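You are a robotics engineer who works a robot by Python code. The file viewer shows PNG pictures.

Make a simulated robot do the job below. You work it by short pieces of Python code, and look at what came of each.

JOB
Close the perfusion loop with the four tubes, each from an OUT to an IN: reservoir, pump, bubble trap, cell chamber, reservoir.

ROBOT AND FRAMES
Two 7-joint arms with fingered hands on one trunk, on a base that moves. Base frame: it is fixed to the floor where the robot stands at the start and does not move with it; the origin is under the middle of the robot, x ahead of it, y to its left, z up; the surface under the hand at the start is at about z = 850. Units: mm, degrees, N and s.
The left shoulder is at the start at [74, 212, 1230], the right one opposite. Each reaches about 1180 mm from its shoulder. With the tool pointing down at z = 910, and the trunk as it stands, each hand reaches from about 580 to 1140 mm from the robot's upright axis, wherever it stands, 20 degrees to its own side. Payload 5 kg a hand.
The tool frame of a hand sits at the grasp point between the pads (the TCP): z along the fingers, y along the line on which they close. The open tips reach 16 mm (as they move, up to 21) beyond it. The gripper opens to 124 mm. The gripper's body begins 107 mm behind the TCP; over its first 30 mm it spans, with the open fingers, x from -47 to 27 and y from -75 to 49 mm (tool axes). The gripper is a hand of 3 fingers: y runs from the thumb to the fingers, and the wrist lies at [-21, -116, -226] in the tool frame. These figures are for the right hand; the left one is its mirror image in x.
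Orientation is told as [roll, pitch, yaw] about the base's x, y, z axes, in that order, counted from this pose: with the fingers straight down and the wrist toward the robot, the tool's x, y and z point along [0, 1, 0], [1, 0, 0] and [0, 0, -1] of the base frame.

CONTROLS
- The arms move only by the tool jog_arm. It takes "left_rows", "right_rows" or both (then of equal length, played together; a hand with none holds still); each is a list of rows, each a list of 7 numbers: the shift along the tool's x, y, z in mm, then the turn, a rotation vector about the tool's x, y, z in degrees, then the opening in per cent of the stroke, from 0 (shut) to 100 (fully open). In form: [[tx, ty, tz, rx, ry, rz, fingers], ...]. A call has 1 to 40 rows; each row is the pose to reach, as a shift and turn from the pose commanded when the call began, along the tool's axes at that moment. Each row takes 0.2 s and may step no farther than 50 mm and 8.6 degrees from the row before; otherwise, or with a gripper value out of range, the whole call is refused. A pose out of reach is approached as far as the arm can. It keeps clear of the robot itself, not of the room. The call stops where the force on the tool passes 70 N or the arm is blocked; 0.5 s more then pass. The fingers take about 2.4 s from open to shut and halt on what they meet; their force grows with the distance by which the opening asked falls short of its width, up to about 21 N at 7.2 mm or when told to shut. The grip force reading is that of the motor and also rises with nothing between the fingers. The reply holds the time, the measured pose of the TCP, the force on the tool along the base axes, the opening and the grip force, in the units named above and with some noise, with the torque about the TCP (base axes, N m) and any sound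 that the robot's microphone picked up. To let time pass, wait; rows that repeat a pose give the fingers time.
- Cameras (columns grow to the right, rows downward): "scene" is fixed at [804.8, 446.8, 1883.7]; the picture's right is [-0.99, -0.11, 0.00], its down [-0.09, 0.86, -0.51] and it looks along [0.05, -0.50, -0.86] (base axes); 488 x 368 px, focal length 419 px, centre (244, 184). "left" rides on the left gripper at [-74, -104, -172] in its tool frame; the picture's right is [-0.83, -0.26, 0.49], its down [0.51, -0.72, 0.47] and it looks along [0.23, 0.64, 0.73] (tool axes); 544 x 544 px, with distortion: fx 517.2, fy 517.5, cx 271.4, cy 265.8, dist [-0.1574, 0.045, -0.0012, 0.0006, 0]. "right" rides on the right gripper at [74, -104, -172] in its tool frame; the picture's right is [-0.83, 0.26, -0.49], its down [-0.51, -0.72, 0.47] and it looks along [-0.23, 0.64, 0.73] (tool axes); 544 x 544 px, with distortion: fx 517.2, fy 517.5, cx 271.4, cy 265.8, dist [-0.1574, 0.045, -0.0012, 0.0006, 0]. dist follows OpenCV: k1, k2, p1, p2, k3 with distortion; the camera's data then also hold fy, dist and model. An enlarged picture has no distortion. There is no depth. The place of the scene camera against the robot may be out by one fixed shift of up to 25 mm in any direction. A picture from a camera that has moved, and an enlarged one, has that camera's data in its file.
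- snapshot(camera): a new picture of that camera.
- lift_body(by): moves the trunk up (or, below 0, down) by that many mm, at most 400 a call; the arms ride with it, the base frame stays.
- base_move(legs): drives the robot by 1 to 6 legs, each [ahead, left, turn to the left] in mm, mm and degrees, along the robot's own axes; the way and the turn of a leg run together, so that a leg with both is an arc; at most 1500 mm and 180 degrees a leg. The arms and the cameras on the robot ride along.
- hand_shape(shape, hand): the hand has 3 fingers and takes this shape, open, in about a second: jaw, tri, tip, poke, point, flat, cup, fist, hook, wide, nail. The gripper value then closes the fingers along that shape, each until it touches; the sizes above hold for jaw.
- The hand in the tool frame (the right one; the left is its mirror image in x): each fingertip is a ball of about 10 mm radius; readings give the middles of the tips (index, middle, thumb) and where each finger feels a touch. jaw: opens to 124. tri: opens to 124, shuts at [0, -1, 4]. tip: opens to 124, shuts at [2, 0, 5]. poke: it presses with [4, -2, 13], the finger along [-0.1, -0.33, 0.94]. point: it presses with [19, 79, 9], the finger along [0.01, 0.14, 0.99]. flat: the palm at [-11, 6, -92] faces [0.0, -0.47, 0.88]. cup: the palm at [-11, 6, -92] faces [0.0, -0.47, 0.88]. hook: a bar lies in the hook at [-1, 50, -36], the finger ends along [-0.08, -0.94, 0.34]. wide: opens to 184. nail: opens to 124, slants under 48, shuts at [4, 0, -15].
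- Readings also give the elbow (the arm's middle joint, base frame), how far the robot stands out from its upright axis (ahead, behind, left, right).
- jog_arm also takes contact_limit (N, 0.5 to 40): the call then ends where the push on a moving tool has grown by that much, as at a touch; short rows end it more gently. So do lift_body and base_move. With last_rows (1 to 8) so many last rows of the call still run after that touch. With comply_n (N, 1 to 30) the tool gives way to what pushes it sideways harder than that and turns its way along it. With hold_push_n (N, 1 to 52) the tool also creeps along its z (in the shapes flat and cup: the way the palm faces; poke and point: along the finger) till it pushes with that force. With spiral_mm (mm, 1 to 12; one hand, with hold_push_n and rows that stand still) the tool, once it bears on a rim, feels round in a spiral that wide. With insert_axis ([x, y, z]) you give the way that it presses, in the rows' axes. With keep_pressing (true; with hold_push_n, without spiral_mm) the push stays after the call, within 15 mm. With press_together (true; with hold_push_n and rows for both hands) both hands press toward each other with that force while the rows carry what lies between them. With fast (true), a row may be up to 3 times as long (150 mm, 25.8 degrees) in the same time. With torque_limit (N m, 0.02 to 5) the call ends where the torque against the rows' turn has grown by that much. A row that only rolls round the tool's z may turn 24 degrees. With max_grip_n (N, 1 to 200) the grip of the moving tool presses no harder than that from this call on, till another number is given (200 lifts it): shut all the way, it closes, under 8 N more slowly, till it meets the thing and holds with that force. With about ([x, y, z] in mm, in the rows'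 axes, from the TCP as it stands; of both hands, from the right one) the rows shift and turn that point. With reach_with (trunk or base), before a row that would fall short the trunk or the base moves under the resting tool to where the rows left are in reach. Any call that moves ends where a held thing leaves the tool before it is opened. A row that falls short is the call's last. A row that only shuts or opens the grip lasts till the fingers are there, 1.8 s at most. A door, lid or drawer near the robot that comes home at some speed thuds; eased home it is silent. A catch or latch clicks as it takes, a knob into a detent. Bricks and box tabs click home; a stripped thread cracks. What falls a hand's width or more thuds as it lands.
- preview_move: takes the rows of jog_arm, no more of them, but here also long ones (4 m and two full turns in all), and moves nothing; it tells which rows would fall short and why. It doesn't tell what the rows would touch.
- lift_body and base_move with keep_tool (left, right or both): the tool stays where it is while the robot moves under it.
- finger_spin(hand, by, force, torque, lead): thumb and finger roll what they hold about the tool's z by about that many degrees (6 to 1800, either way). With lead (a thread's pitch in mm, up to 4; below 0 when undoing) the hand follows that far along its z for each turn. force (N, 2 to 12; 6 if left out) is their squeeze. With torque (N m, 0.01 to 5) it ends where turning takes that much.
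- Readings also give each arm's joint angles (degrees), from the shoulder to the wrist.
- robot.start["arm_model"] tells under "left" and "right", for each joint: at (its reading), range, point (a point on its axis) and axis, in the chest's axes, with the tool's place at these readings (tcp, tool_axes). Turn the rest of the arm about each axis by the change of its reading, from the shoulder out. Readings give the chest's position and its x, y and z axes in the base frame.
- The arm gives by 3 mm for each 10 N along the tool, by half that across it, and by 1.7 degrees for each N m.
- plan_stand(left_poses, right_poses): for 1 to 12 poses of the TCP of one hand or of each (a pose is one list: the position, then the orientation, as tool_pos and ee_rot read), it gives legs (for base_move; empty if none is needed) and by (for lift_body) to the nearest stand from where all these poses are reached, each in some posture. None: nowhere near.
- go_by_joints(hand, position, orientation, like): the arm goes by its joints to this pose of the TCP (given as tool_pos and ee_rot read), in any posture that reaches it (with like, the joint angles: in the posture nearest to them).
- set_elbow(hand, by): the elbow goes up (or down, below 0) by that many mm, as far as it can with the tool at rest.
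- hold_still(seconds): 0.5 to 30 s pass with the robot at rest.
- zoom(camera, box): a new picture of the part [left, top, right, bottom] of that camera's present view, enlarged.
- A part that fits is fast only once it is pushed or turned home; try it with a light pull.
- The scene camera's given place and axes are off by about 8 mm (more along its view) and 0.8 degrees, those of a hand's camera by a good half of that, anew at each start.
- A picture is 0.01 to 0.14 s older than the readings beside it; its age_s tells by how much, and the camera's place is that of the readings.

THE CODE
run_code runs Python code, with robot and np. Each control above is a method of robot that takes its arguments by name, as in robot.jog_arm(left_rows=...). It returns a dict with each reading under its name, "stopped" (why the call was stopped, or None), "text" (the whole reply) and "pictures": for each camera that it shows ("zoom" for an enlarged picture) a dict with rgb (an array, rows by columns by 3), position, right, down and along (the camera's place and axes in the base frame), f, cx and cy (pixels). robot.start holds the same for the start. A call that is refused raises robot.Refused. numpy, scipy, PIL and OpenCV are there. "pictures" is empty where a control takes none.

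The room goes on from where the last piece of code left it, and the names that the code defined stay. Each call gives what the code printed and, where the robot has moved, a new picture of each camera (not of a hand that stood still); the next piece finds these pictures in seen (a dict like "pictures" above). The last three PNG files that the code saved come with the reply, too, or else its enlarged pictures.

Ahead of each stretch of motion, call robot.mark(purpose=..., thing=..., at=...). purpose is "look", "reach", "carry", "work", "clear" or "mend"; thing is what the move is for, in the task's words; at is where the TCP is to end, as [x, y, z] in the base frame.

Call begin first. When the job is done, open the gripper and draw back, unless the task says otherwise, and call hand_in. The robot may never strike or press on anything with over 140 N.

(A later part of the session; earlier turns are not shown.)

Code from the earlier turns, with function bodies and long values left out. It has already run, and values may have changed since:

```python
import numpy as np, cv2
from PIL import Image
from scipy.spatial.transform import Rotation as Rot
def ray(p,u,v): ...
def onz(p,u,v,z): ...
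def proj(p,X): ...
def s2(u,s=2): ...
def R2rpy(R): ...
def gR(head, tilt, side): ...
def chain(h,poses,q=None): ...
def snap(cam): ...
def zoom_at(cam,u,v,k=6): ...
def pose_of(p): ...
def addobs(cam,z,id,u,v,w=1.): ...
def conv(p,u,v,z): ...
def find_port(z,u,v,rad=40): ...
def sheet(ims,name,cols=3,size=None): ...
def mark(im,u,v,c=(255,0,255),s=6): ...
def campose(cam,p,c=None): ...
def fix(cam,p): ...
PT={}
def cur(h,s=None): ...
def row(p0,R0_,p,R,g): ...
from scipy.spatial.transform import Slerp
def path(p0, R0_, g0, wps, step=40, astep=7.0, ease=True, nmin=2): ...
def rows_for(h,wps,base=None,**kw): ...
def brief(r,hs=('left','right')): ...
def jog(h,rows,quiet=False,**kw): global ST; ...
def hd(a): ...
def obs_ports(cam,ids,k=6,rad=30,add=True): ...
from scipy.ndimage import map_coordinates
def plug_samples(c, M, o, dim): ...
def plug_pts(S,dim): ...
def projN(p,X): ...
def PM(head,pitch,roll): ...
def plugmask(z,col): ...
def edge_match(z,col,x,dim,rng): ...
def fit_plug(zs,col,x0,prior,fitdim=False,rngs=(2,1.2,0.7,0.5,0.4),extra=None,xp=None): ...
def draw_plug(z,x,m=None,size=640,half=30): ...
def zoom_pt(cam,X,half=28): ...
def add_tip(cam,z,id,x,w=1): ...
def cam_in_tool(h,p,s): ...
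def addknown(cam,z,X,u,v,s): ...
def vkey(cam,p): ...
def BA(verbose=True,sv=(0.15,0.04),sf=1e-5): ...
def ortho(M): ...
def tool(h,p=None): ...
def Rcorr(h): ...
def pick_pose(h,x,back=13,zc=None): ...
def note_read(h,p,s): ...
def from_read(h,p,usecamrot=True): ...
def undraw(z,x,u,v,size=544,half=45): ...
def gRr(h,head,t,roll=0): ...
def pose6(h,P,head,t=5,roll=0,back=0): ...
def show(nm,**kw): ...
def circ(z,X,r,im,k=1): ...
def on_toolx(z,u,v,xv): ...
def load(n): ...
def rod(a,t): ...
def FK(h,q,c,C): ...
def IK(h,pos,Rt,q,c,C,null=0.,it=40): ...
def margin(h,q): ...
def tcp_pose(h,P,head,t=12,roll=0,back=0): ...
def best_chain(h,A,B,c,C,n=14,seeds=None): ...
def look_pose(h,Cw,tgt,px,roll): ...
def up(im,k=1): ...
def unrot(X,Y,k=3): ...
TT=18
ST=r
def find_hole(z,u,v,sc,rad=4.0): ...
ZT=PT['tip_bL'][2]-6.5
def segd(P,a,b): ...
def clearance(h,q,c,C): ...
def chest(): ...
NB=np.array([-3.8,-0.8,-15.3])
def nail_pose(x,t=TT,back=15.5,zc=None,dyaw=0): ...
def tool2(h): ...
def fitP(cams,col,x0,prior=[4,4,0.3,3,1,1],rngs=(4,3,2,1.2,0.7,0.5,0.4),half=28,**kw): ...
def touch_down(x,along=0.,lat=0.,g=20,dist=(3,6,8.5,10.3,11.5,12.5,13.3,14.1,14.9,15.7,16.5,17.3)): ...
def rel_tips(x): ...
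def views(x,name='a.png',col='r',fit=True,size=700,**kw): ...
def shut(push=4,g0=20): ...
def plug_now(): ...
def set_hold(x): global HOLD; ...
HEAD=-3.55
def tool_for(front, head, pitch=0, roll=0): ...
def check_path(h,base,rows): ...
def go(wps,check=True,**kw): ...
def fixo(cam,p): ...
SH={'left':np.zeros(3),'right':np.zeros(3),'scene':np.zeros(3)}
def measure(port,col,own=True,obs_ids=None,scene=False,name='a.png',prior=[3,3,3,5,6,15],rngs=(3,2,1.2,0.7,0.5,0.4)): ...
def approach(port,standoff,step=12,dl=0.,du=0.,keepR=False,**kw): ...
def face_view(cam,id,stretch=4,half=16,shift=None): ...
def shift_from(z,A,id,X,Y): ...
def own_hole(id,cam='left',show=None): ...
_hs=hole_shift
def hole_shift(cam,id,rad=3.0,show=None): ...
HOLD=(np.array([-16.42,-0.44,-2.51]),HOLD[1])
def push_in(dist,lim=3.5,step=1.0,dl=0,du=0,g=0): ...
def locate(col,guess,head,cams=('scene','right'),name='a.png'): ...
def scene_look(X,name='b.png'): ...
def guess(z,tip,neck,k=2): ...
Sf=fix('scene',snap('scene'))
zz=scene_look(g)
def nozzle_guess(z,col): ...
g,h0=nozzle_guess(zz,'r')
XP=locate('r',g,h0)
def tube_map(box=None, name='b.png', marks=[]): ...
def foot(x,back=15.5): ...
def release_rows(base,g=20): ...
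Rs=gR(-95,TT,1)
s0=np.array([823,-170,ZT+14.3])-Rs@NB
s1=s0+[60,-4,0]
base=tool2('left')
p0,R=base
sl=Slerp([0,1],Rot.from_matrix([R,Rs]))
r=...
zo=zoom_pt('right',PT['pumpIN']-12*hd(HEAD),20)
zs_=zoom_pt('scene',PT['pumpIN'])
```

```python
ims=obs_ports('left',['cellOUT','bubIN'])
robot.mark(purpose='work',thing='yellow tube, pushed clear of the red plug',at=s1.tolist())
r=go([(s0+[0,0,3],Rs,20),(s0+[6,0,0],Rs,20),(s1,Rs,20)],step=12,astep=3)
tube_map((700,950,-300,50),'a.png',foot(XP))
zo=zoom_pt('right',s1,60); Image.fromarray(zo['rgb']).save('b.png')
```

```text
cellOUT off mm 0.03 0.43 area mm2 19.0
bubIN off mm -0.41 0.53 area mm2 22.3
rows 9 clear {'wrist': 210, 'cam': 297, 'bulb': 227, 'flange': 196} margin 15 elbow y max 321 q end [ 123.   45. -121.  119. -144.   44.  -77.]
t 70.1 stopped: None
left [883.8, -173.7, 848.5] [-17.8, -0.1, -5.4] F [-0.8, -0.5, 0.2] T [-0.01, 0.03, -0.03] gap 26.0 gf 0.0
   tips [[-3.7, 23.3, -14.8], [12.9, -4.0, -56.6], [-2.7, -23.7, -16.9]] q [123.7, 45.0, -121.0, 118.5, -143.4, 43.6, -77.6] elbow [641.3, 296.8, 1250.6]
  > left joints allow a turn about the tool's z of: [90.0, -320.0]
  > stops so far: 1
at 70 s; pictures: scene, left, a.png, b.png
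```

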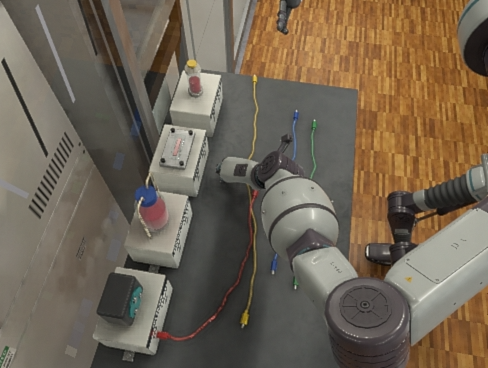

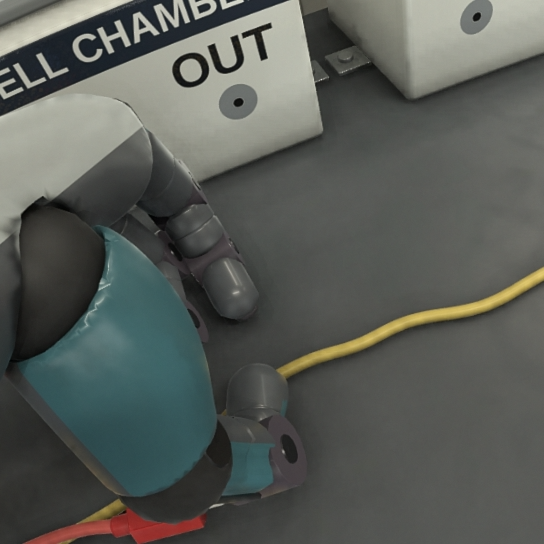

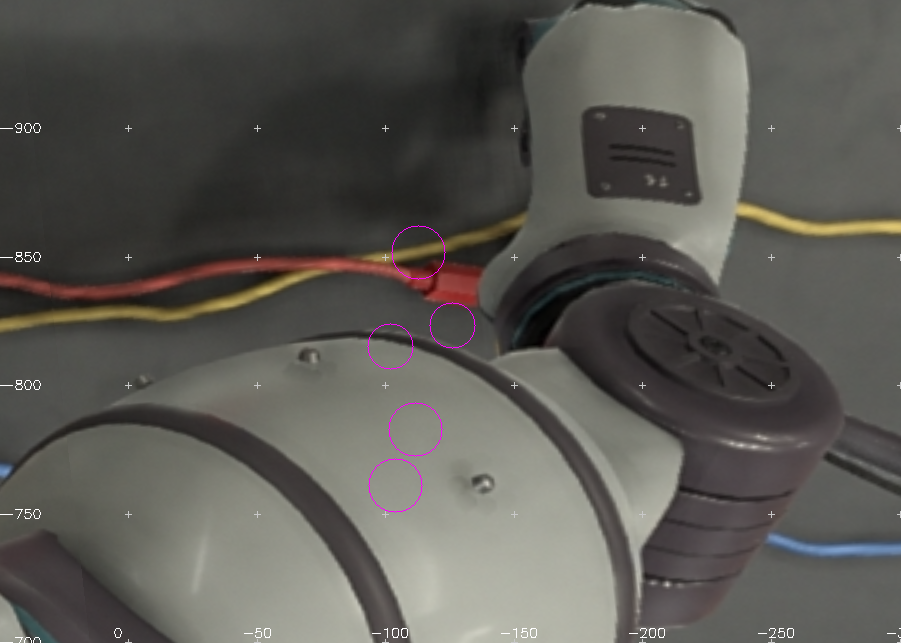

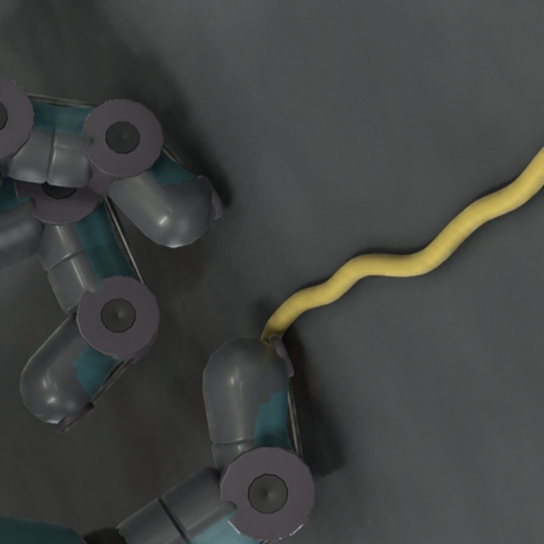

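```python
p0,R=tool2('left')
r=go([(p0+[27,0,0],Rs,20)],step=14,astep=3)
tube_map((750,950,-250,-50),'a.png')
```

```text
rows 4 clear {'wrist': 185, 'cam': 276, 'bulb': 209, 'flange': 171} margin 21 elbow y max 297 q end [ 124.   44. -121.  115. -141.   41.  -79.]
t 71.3 stopped: None
left [911.1, -175.6, 846.9] [-18.2, -0.1, -5.4] F [0.1, 0.1, 0.8] T [-0.02, 0.05, 0.01] gap 26.2 gf 0.0
   tips [[-3.7, 23.3, -14.8], [12.9, -4.0, -56.6], [-3.5, -24.2, -16.8]] q [123.6, 43.9, -120.7, 114.6, -141.0, 41.0, -79.7] elbow [644.6, 290.9, 1251.0]
  > left joints allow a turn about the tool's z of: [100.0, -320.0]
  > stops so far: 1
at 72 s; pictures: scene, left, a.png
```

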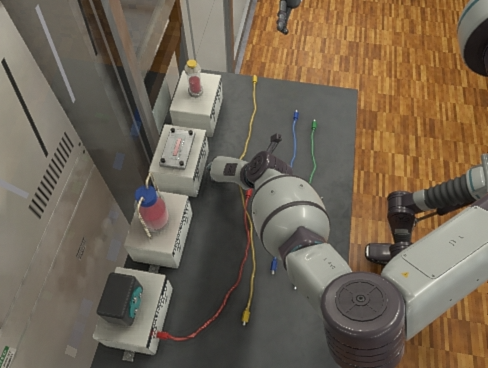

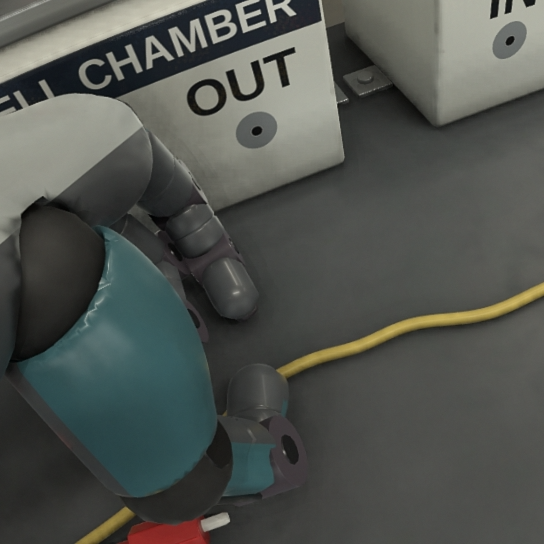

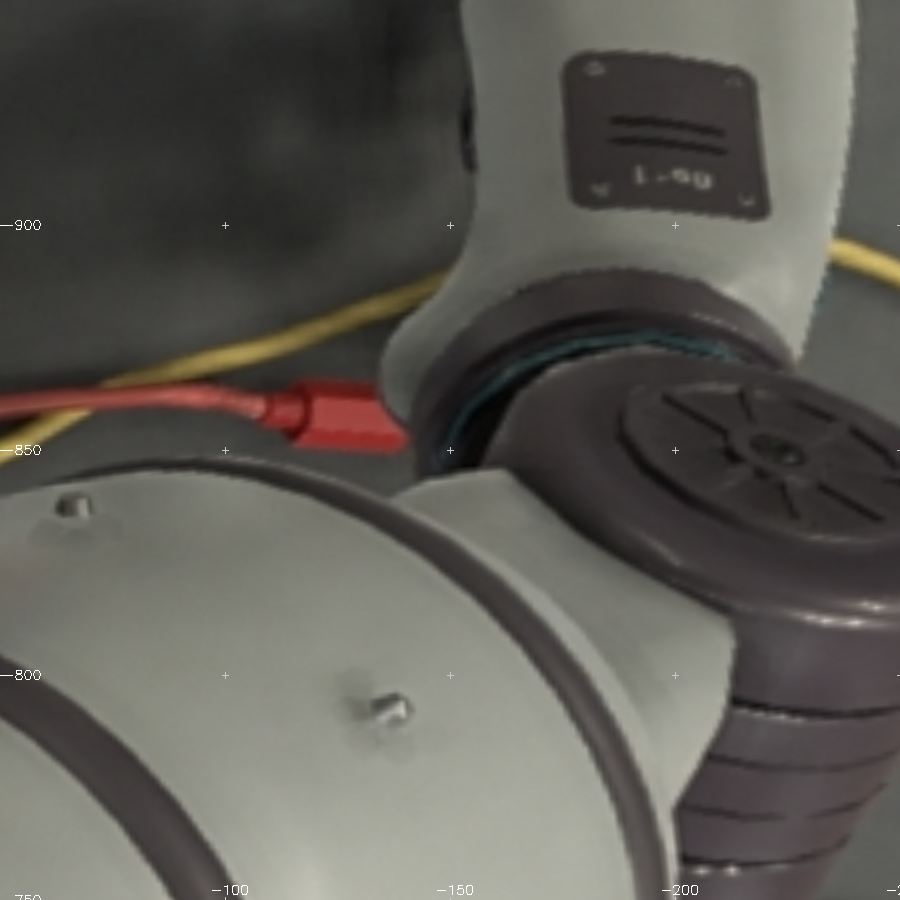

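```python
XP=np.r_[857,-138.5,ZT+6.5,-93,0,0]
tcp,Rp=nail_pose(XP); Lv=np.cross([0,0,1.],hd(XP[3]))
robot.mark(purpose='reach',thing='red tube, right plug',at=tcp.tolist())
p0,R=tool2('left')
r=go([(p0+[-8,0,1],Rs,20),(p0+[-14,3,22],Rs,18),(tcp-3.5*Lv+[8,-6,30],Rp,16),(tcp-3.5*Lv+[0,0,15],Rp,16)],step=20,astep=3)
x=views(XP,rngs=(5,4,3,2,1.2,0.7,0.5,0.4),prior=[4,4,0.5,5,2,4]); print(rel_tips(x))
```

```text
rows 8 clear {'wrist': 191, 'cam': 281, 'bulb': 213, 'flange': 178} margin 20 elbow y max 344 q end [ 125.   53. -122.  124. -144.   45.  -78.]
t 73.5 stopped: None
left [855.9, -123.8, 861.0] [-18.0, -0.1, -2.9] F [-0.2, -0.8, -0.5] T [0.02, 0.02, 0.0] gap 19.5 gf 0.0
   tips [[-4.8, 19.6, -13.5], [13.3, -4.9, -57.3], [-2.3, -20.4, -16.3]] q [126.2, 52.8, -122.8, 124.6, -144.5, 44.7, -77.8] elbow [592.0, 341.7, 1258.0]
  > left joints allow a turn about the tool's z of: [70.0, -310.0]
  > stops so far: 1
plug [858.68, -136.81, 855.33, -92.72, -1.28, 6.56] sd [0.23, 0.04, 0.39, 0.28, 0.43, 0.49] rm 0.4 [80]
[array([-13.1,  15.1,  20.7]), array([-44.7,  -9.5,  56. ]), array([-16.4, -24.9,  22.4])]
at 74 s; pictures: scene, left, a.png
```

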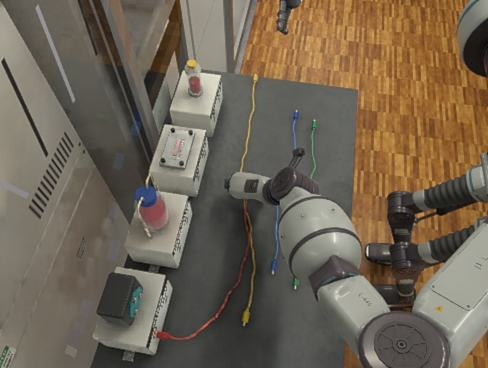

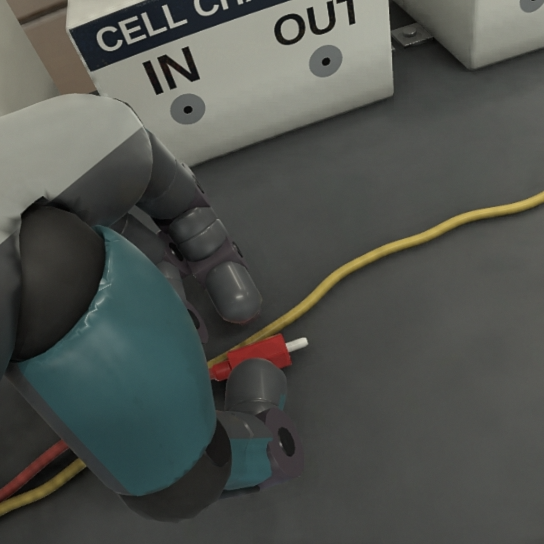

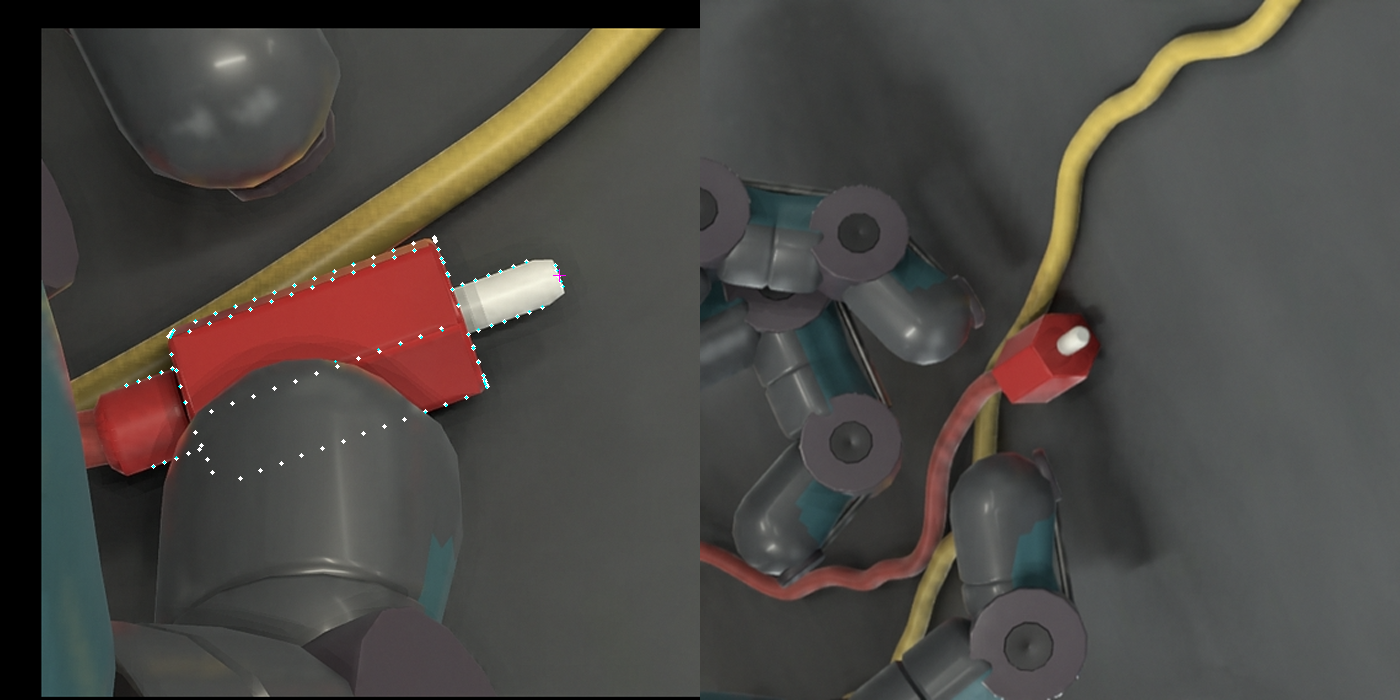

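```python
XP=x.copy()
def tube_rel(cam,col,x,half=45):
    z=fixo(cam,zoom_pt(cam,x[:3]-12*hd(x[3]),half)); m=plugmask(z,col) if col!='y' else (lambda h:(h[...,0]>17)&(h[...,0]<33)&(h[...,1]>100)&(h[...,2]>60))(cv2.cvtColor(cv2.GaussianBlur(z['rgb'],(0,0),1),cv2.COLOR_RGB2HSV))
    Y,X=np.nonzero(m); d=z['along']+np.outer((X-z['cx'])/z['f'],z['right'])+np.outer((Y-z['cy'])/z['f'],z['down'])
    P=z['position']+d*((x[2]-4.1-z['position'][2])/d[:,2])[:,None]; L=(P-x[:3])@PM(x[3],0,0)
    for s in range(-36,17,6):
        k=abs(L[:,0]-s)<0.7
        if k.sum()>5: print(s,np.percentile(L[k,1],[2,98]).round(1))
tube_rel('left','y',XP)
```

```text
-30 [ 7.5 10.2]
-18 [11.1 12.9]
-12 [11.1 14.4]
-6 [11. 16.]
0 [12.3 17.6]
6 [13.9 19.4]
12 [15.8 21.5]
at 74 s; pictures: 459_zoom.png
```

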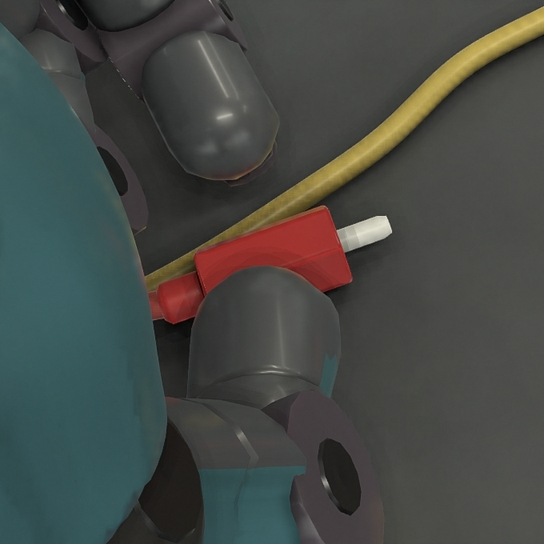

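```python
tp,tR=tool('left'); Lv=np.cross([0,0,1.],hd(XP[3])); dn=np.array([0,0,-10.5]); al=-1.0*hd(XP[3])
robot.mark(purpose='work',thing='red plug, drawn clear of the yellow tube',at=(tp+dn-32*Lv).tolist())
rows=[row(tp,tR,tp+d,tR,16) for d in (dn*0.3+2*Lv+al,dn*0.75+2*Lv+al,dn+1*Lv+al,dn-5*Lv+al,dn-14*Lv+al,dn-23*Lv+al,dn-30*Lv+al,dn-33*Lv+al)]
r=jog('left',rows)
x0=XP.copy(); x0[:3]-=30*Lv
x=views(x0,rngs=(5,4,3,2,1.2,0.7,0.5,0.4),prior=[4,4,0.7,8,2,10]); print(rel_tips(x)); tube_rel('left','y',x)
```

```text
t 75.4 stopped: None
left [824.2, -121.2, 852.7] [-17.9, 0.0, -2.9] F [0.3, -0.5, -0.3] T [-0.01, -0.01, 0.0] gap 19.5 gf 0.1
   tips [[-4.8, 19.6, -13.5], [13.3, -4.9, -57.3], [-2.3, -20.4, -16.3]] q [120.9, 55.9, -119.1, 128.3, -147.6, 48.1, -78.4] elbow [575.7, 360.3, 1234.3]
  > left joints allow a turn about the tool's z of: [70.0, -300.0]
  > stops so far: 1
plug [826.66, -133.64, 855.37, -103.58, -4.98, 20.45] sd [0.23, 0.04, 0.36, 0.33, 0.54, 0.44] rm 0.63 [105]
[array([-15.7,  11.8,   9.9]), array([-44.4, -17.9,  43.6]), array([-11.6, -28.1,  12.1])]
-36 [28.9 34.2]
-12 [38.8 45.3]
-6 [41.7 48.1]
0 [44.8 51.3]
6 [48.1 55. ]
12 [52.3 57.8]
at 76 s; pictures: scene, left, a.png
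```

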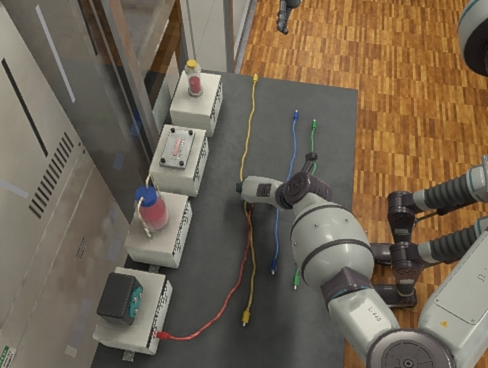

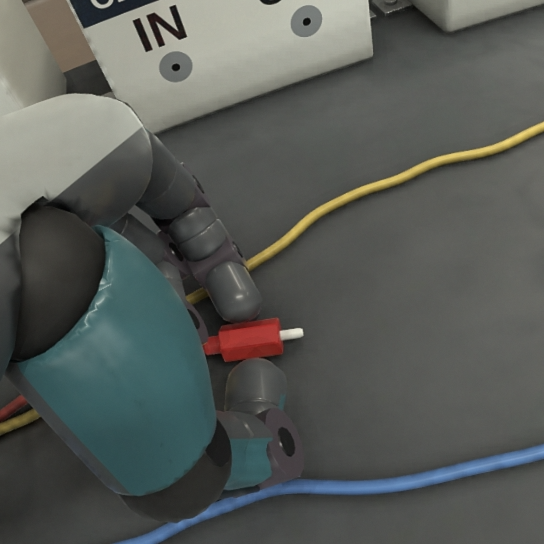

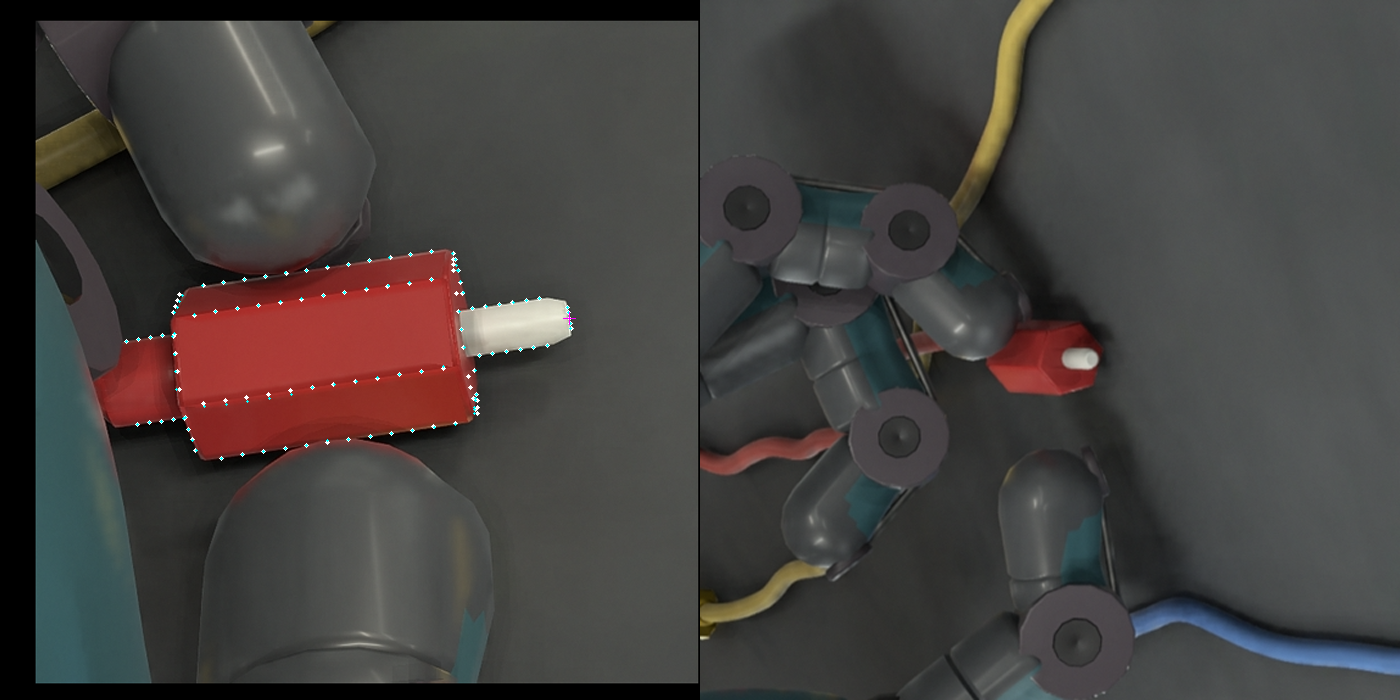

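```python
XP=x.copy()
robot.mark(purpose='reach',thing='red tube, right plug',at=(tool('left')[0]+[0,0,-5]).tolist())
tp,tR=tool('left'); ix=tp+tR@ST['left_fingertips'][0]; Lv=np.cross([0,0,1.],hd(XP[3]))
rows=[]
for f,dz in zip((0.3,0.65,1,1,1,1,1,1,1),(0.8,1.8,2.8,3.7,4.5,5.3,6.1,6.9,7.7)):
    Q=Rot.from_euler('z',-8*f,degrees=True).as_matrix(); rows.append(row(tp,tR,ix+Q@(tp-ix)+f*(1.5*Lv+1.5*hd(XP[3]))+[0,0,-dz],Q@tR,16))
r=jog('left',rows,contact_limit=3.0)
x=views(XP,prior=[4,4,0.7,8,4,15]); print(rel_tips(x))
```

```text
t 78.1 stopped: stopped in row 9 (left hand): the force on the tool changed by as much as was asked; the commanded pose now lies on the row's line, as far along as the tool got
left [824.8, -119.3, 846.3] [-17.8, 0.1, -10.8] F [-0.4, -0.3, 1.1] T [0.02, 0.0, 0.02] gap 19.5 gf 0.0
   tips [[-4.8, 19.6, -13.5], [13.3, -4.9, -57.3], [-2.8, -22.0, -17.0]] q [119.8, 56.9, -118.3, 125.7, -143.5, 41.2, -89.7] elbow [567.6, 364.4, 1231.0]
  > left_touch: [-, -, [2.0, -12.2, -5.0]]
  > left joints allow a turn about the tool's z of: [40.0, -310.0]
  > stops so far: 1
  > stopped in row 9 (left hand): the force on the tool changed by as much as was asked; the commanded pose now lies on the row's line, as far along as the tool got
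plug [824.89, -133.16, 855.72, -106.54, -4.53, 1.93] sd [0.25, 0.04, 0.4, 0.37, 0.58, 0.48] rm 0.54 [92]
[array([-14.6,  14.4,   3.4]), array([-45.5, -13. ,  37.3]), array([-13.7, -27.3,   6.3])]
at 78 s; pictures: scene, left, a.png
```

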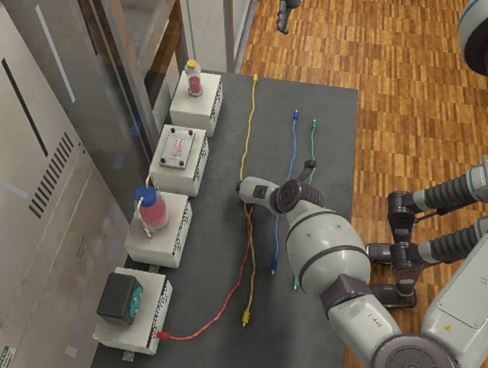

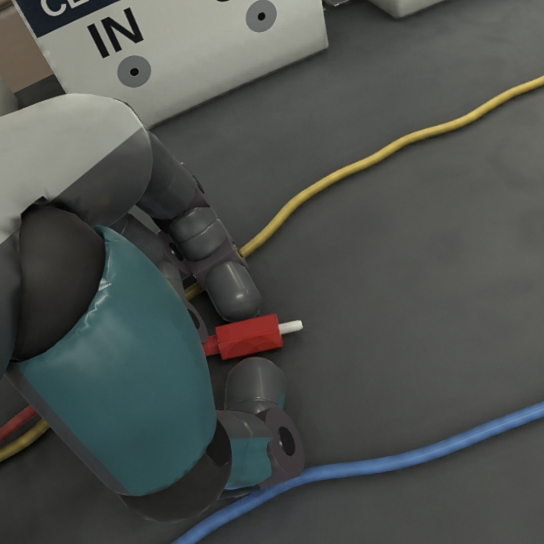

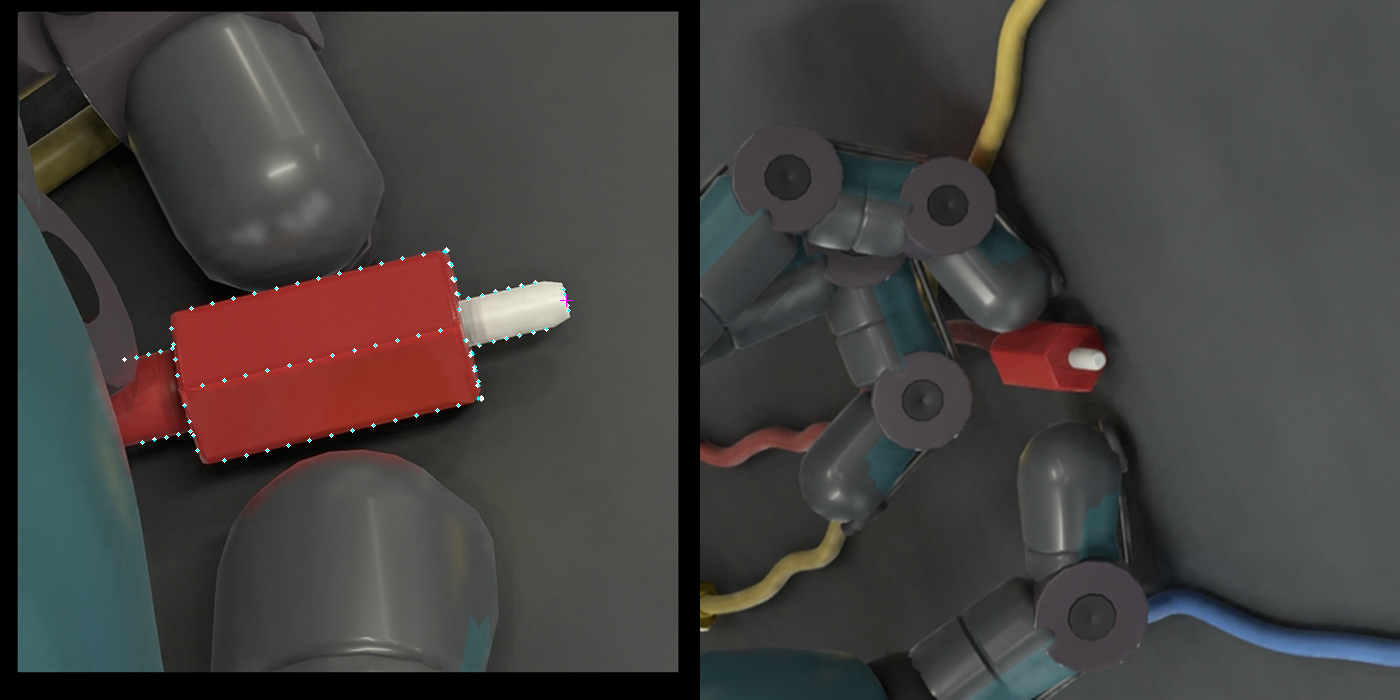

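```python
XP=x.copy()
def shut(x,al=0.,lat=0.,push=4,g0=20):
    tp,tR=tool('left'); ax=(tR.T@[0,0,-1.]).tolist(); d=PM(x[3],0,0)@[al,lat,0]
    return jog('left',[row(tp,tR,tp+d*0.6,tR,g0),row(tp,tR,tp+d,tR,g0),row(tp,tR,tp+d,tR,g0)]+[row(tp,tR,tp+d,tR,0)]*3,hold_push_n=push,max_grip_n=5,insert_axis=ax)
r=shut(XP,-2.5,3.5,g0=16)
x=views(XP,'b.png',prior=[3,3,2,6,8,20]); print(rel_tips(x)); set_hold(x)
```

```text
t 80.3 stopped: None
left [828.9, -118.1, 844.9] [-17.7, 0.0, -10.9] F [0.2, -0.2, 3.2] T [0.02, -0.11, -0.06] gap 9.0 gf 5.4
   tips [[-6.1, 13.5, -13.5], [12.7, -4.8, -67.0], [-3.3, -17.8, -16.7]] q [119.7, 56.8, -118.3, 125.1, -143.2, 40.7, -90.2] elbow [566.6, 365.4, 1226.2]
  > left_mean force: [0.38, -0.29, 3.1]
  > left_touch: [[-4.2, 6.5, -12.6], -, [-1.9, -7.9, -12.1]]
  > right_mean force: [-0.02, -0.06, -0.1]
  > left joints allow a turn about the tool's z of: [40.0, -310.0]
  > stops so far: 1
plug [823.72, -132.16, 855.14, -106.19, -3.76, 3.29] sd [0.3, 0.05, 0.48, 0.38, 0.6, 0.42] rm 0.54 [91]
[array([-15.2,  14. ,   2.9]), array([-50.5,  -7.6,  45.9]), array([-16. , -17.5,   5. ])]
in tool: front [-17.89, -1.92, -5.67] t_eff 21.5 yaw -5.5
at 80 s; pictures: scene, left, b.png
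```

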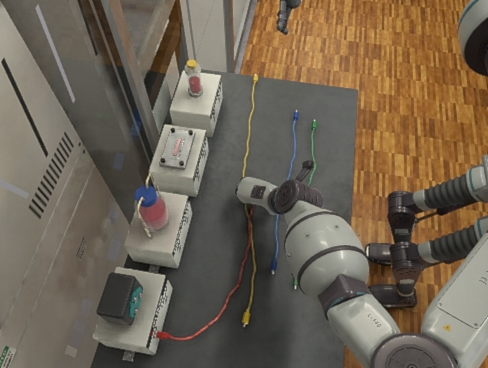

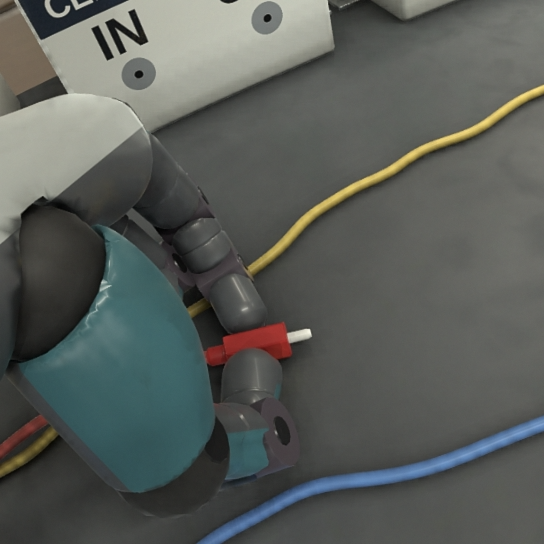

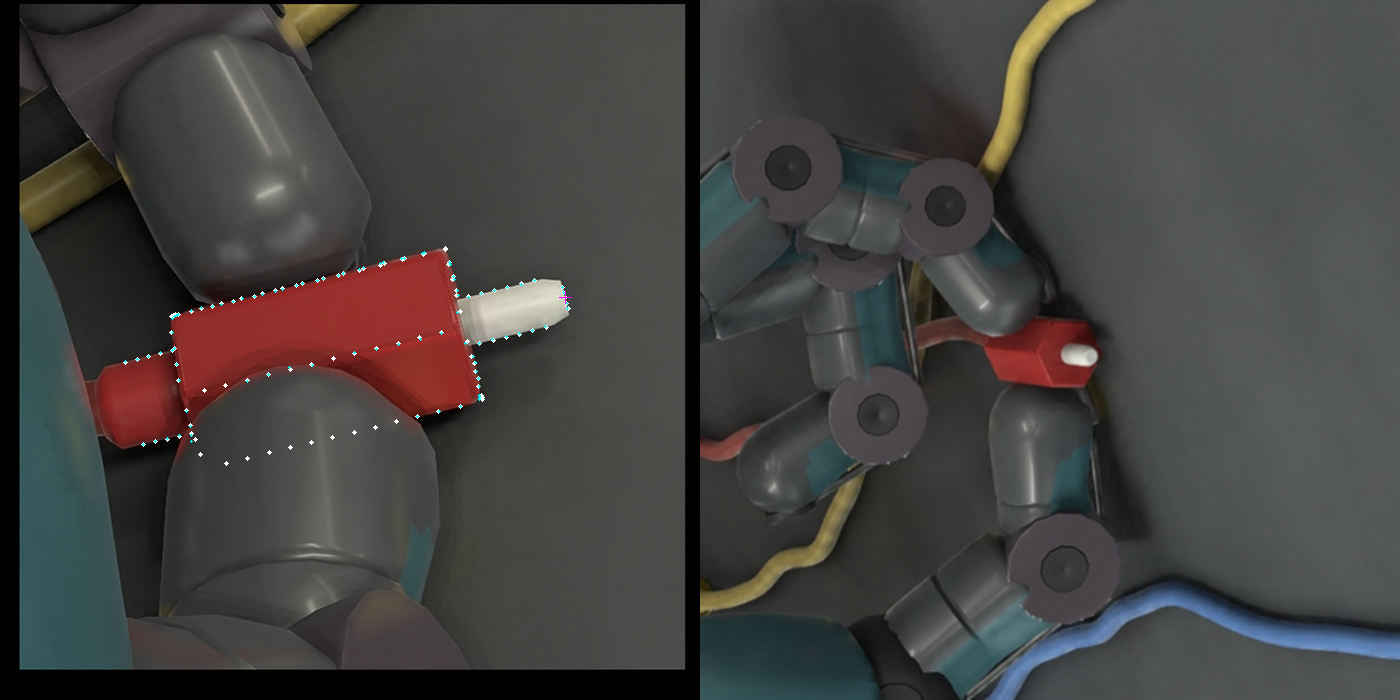

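```python
def lift(col,port):
    tp,tR=tool('left')
    robot.mark(purpose='carry',thing=f'{NAME[col]} tube plug to {PNAME[port]}',at=(PT[port]-16*hd(HEAD)).tolist())
    r=jog('left',[row(tp,tR,tp+[0,0,d],tR,0) for d in (4,12,20,28)])
    x=views(plug_now(),col=col,prior=[3,3,3,6,10,25]); set_hold(x); print(rel_tips(x)); return x
NAME={'r':'red','y':'yellow','b':'blue','g':'green'}
PNAME={'pumpIN':'pump IN','pumpOUT':'pump OUT','resIN':'reservoir IN','resOUT':'reservoir OUT','cellIN':'cell chamber IN','cellOUT':'cell chamber OUT','bubIN':'bubble trap IN','bubOUT':'bubble trap OUT'}
x=lift('r','resOUT')
```

```text
t 81.6 stopped: None
left [828.3, -116.6, 872.1] [-17.8, 0.1, -10.8] F [0.2, 0.5, 0.2] T [-0.01, -0.02, 0.0] gap 8.0 gf 3.2
   tips [[-6.1, 13.5, -13.5], [12.6, -3.7, -65.6], [-3.3, -16.8, -16.1]] q [122.5, 57.7, -117.8, 126.4, -139.0, 41.7, -92.4] elbow [562.4, 368.7, 1239.5]
  > left_touch: [[-3.5, 5.8, -11.7], -, [-2.1, -8.6, -12.7]]
  > left joints allow a turn about the tool's z of: [30.0, -320.0]
  > stops so far: 1
plug [824.74, -131.25, 881.1, -106.68, -0.91, 6.76] sd [0.29, 0.05, 0.47, 0.32, 0.51, 0.47] rm 0.6 [91]
in tool: front [-17.5, -1.46, -4.3] t_eff 18.7 yaw -5.9
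[array([-15.2,  13.5,   5. ]), array([-47.7,  -7.1,  48.4]), array([-15.6, -17. ,   6.7])]
at 82 s; pictures: scene, left, a.png
```

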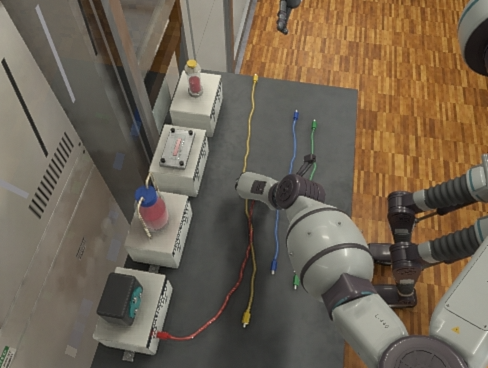

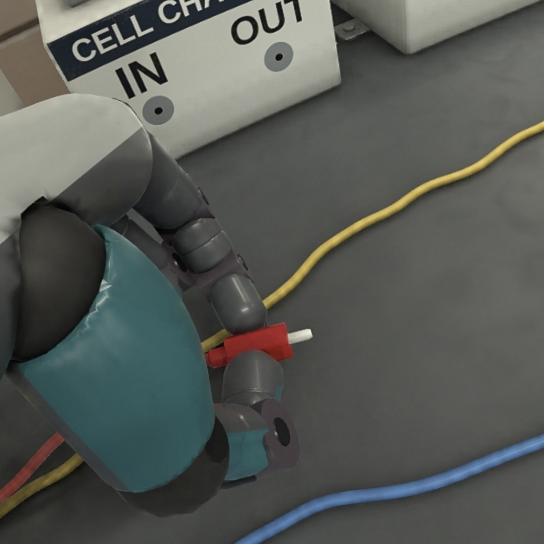

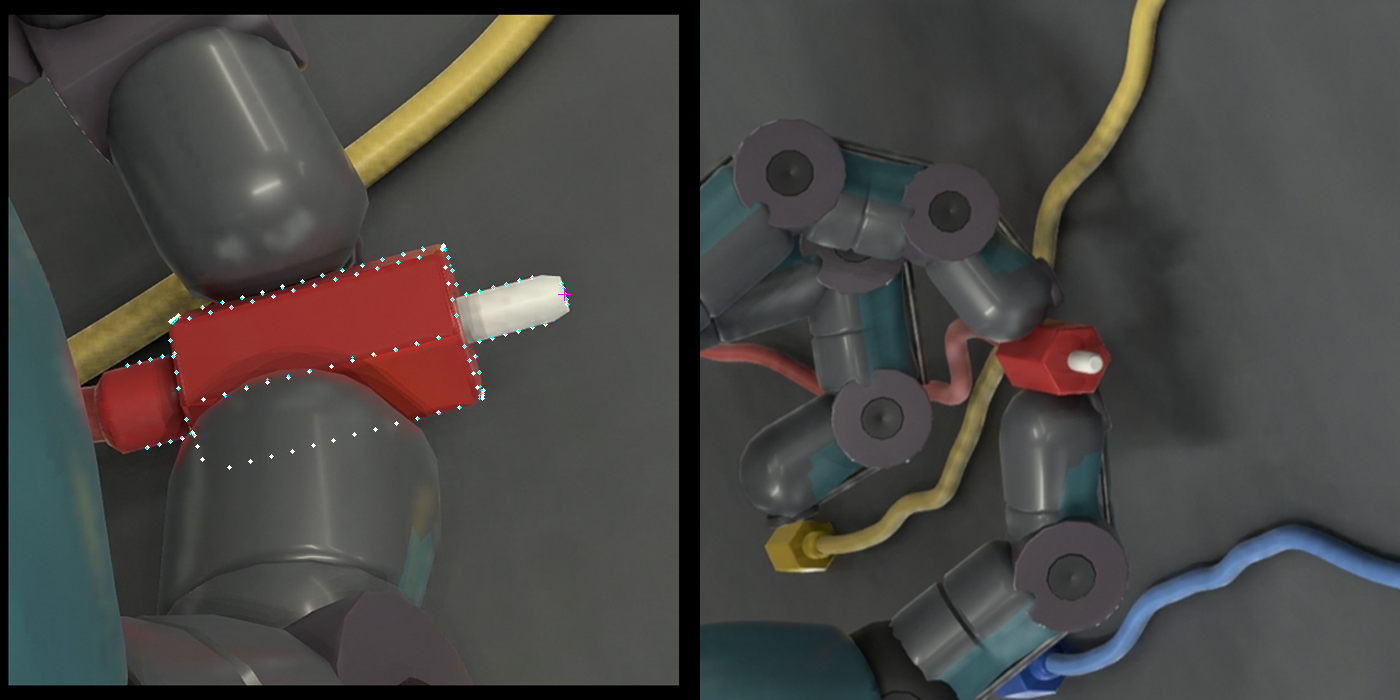

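```python
port=PT['resOUT']; zc=port[2]
wps=[tool_for([868,-88,zc+3],-65)+(0,),tool_for([925,-22,zc+2],-20)+(0,),tool_for(port-(9+22)*hd(HEAD),HEAD)+(0,)]
r=go(wps,step=22,astep=6.5,max_grip_n=10)
SH['left']=np.array([1.0,0,0])
_hs0=_hs
def _hs(cam,id,rad=3.0,show=None):
    z=fixo(cam,zoom_pt(cam,PT[id],20)); zz=dict(z); zz['position']=z['position']+SH[cam]; u,v=proj(zz,PT[id]); sc=z['f']/((PT[id]-z['position'])@z['along'])
    a,b,n=find_hole(z,u,v,sc,3.5); o,d=ray(z,a,b); w=PT[id]-o; s=w-(w@d)*d
    if show is not None:
        k=300/(24*sc); A=np.array([[k,0,150-k*a],[0,k,150-k*b]]); show.append(mark(cv2.warpAffine(z['rgb'],A,(300,300),flags=cv2.INTER_CUBIC),150,150,s=3))
    return s,n/sc/sc
x,tip=measure('resOUT','r',obs_ids=['resOUT','cellIN'])
```

```text
rows 18 clear {'wrist': 147, 'cam': 100, 'bulb': 156, 'flange': 124} margin 8 elbow y max 370 q end [ 111.   39. -100.  104. -127.  107.  -16.]
t 85.7 stopped: None
left [960.6, -6.7, 878.5] [-18.5, 0.1, 92.5] F [0.1, 0.0, -0.6] T [-0.04, -0.03, 0.0] gap 6.0 gf 10.1
   tips [[-6.5, 11.9, -14.7], [13.0, -2.8, -71.0], [-2.5, -16.1, -17.5]] q [114.5, 38.7, -104.1, 104.1, -124.2, 105.2, -14.5] elbow [670.7, 251.6, 1205.0]
  > left_touch: [[-3.5, 6.3, -11.4], -, [-2.6, -7.4, -12.6]]
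  > left joints allow a turn about the tool's z of: [150.0, -210.0]
  > stops so far: 1
obs shifts [([2.2, -0.31, 0.79], np.float64(3.4)), ([2.1, -0.41, 0.53], np.float64(3.2))]
own shift [0.75, -0.59, -0.25] 0.0
tip (ahead,left,up) from hole [-20.69, -4.24, -0.33] yaw -1.1 pitch 1.0 roll 2.7 sd [0.04, 0.08, 0.1, 0.24, 0.26, 0.53] rm 0.53 [72, 18]
in tool: front [-17.79, -2.2, -4.77] t_eff 17.6 yaw -7.3
at 86 s; pictures: scene, left, a.png
```

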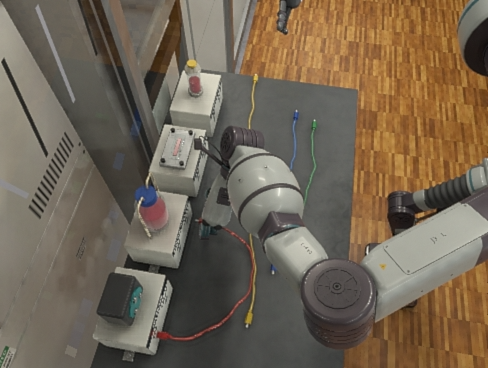

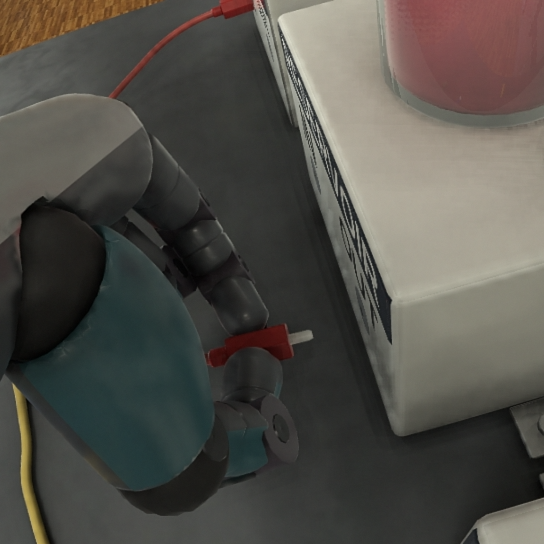

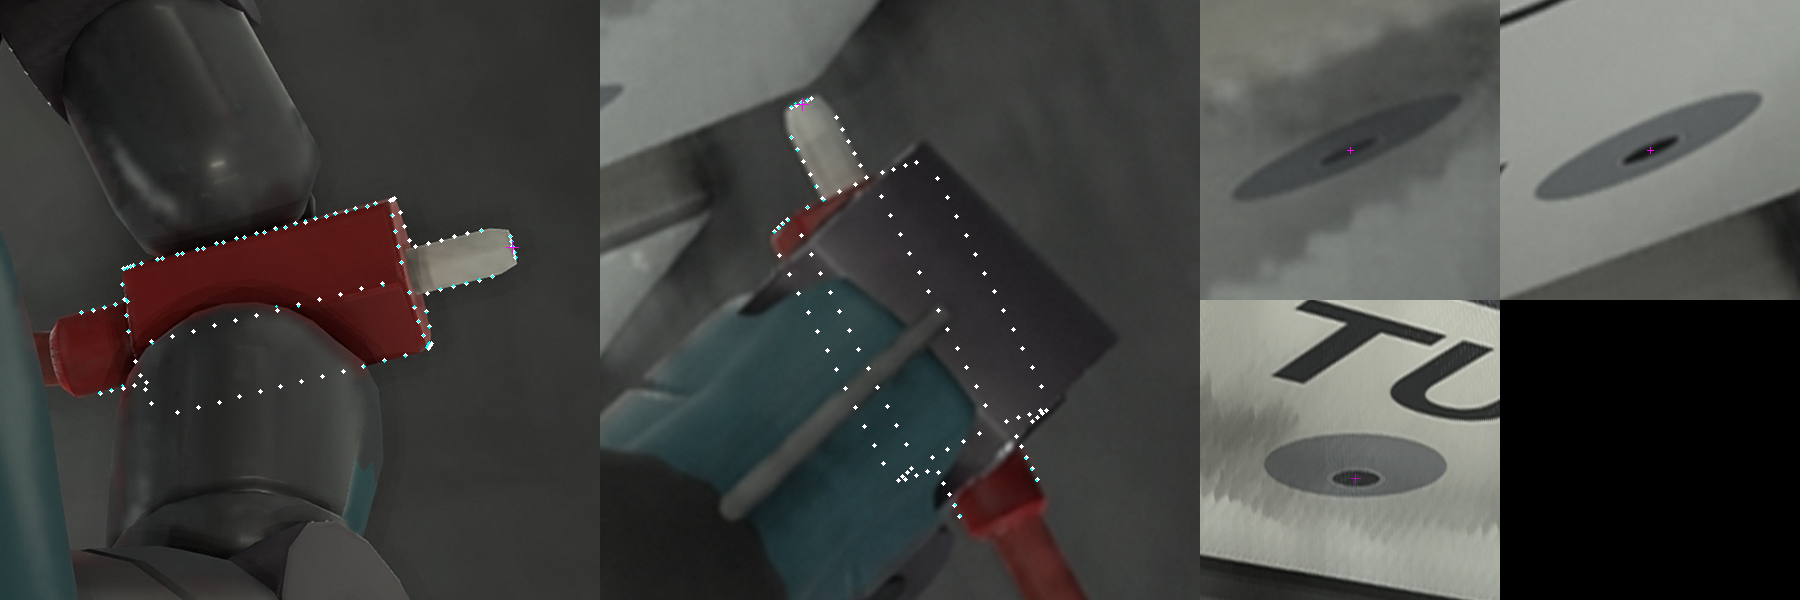

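```python
def approach(port,standoff,step=8,dl=0.,du=0.,keepR=False,yaw=0.,**kw):
    tp,tR=tool('left'); F=PM(HEAD,0,0)
    R=tR if keepR else tool_for(PT[port],HEAD+yaw)[1]
    p=PT[port]+F@[-standoff,dl,du]-R@(HOLD[0]+9*HOLD[1][:,0])-SH['left']
    return jog('left',rows_for('left',[(p,R,0)],base=(tp,tR),step=step,astep=2),**kw)
r=approach('resOUT',11,yaw=-1.0)
x,tip=measure('resOUT','r',obs_ids=['resOUT','cellIN'])
```

```text
t 86.7 stopped: None
left [969.9, -1.0, 877.4] [-17.4, 0.1, 92.4] F [-0.7, -0.8, -0.4] T [0.03, 0.0, 0.06] gap 6.0 gf 10.3
   tips [[-6.5, 11.9, -14.7], [13.0, -2.8, -71.0], [-2.5, -16.1, -17.5]] q [114.6, 38.4, -103.9, 102.1, -123.5, 104.6, -16.6] elbow [674.1, 250.7, 1202.9]
  > left_touch: [[-4.0, 5.4, -11.2], -, [-2.7, -7.6, -13.6]]
  > left joints allow a turn about the tool's z of: [140.0, -220.0]
  > stops so far: 1
obs shifts [([2.14, -0.33, 0.7], np.float64(3.6)), ([2.04, -0.37, 0.6], np.float64(3.2))]
own shift [0.39, -0.6, -0.32] 0.0
tip (ahead,left,up) from hole [-10.94, 0.71, -0.3] yaw -1.2 pitch -0.0 roll 2.8 sd [0.04, 0.07, 0.07, 0.22, 0.22, 0.49] rm 0.54 [77, 20]
in tool: front [-17.89, -2.34, -5.05] t_eff 17.4 yaw -7.3
at 87 s; pictures: scene, left, a.png
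```

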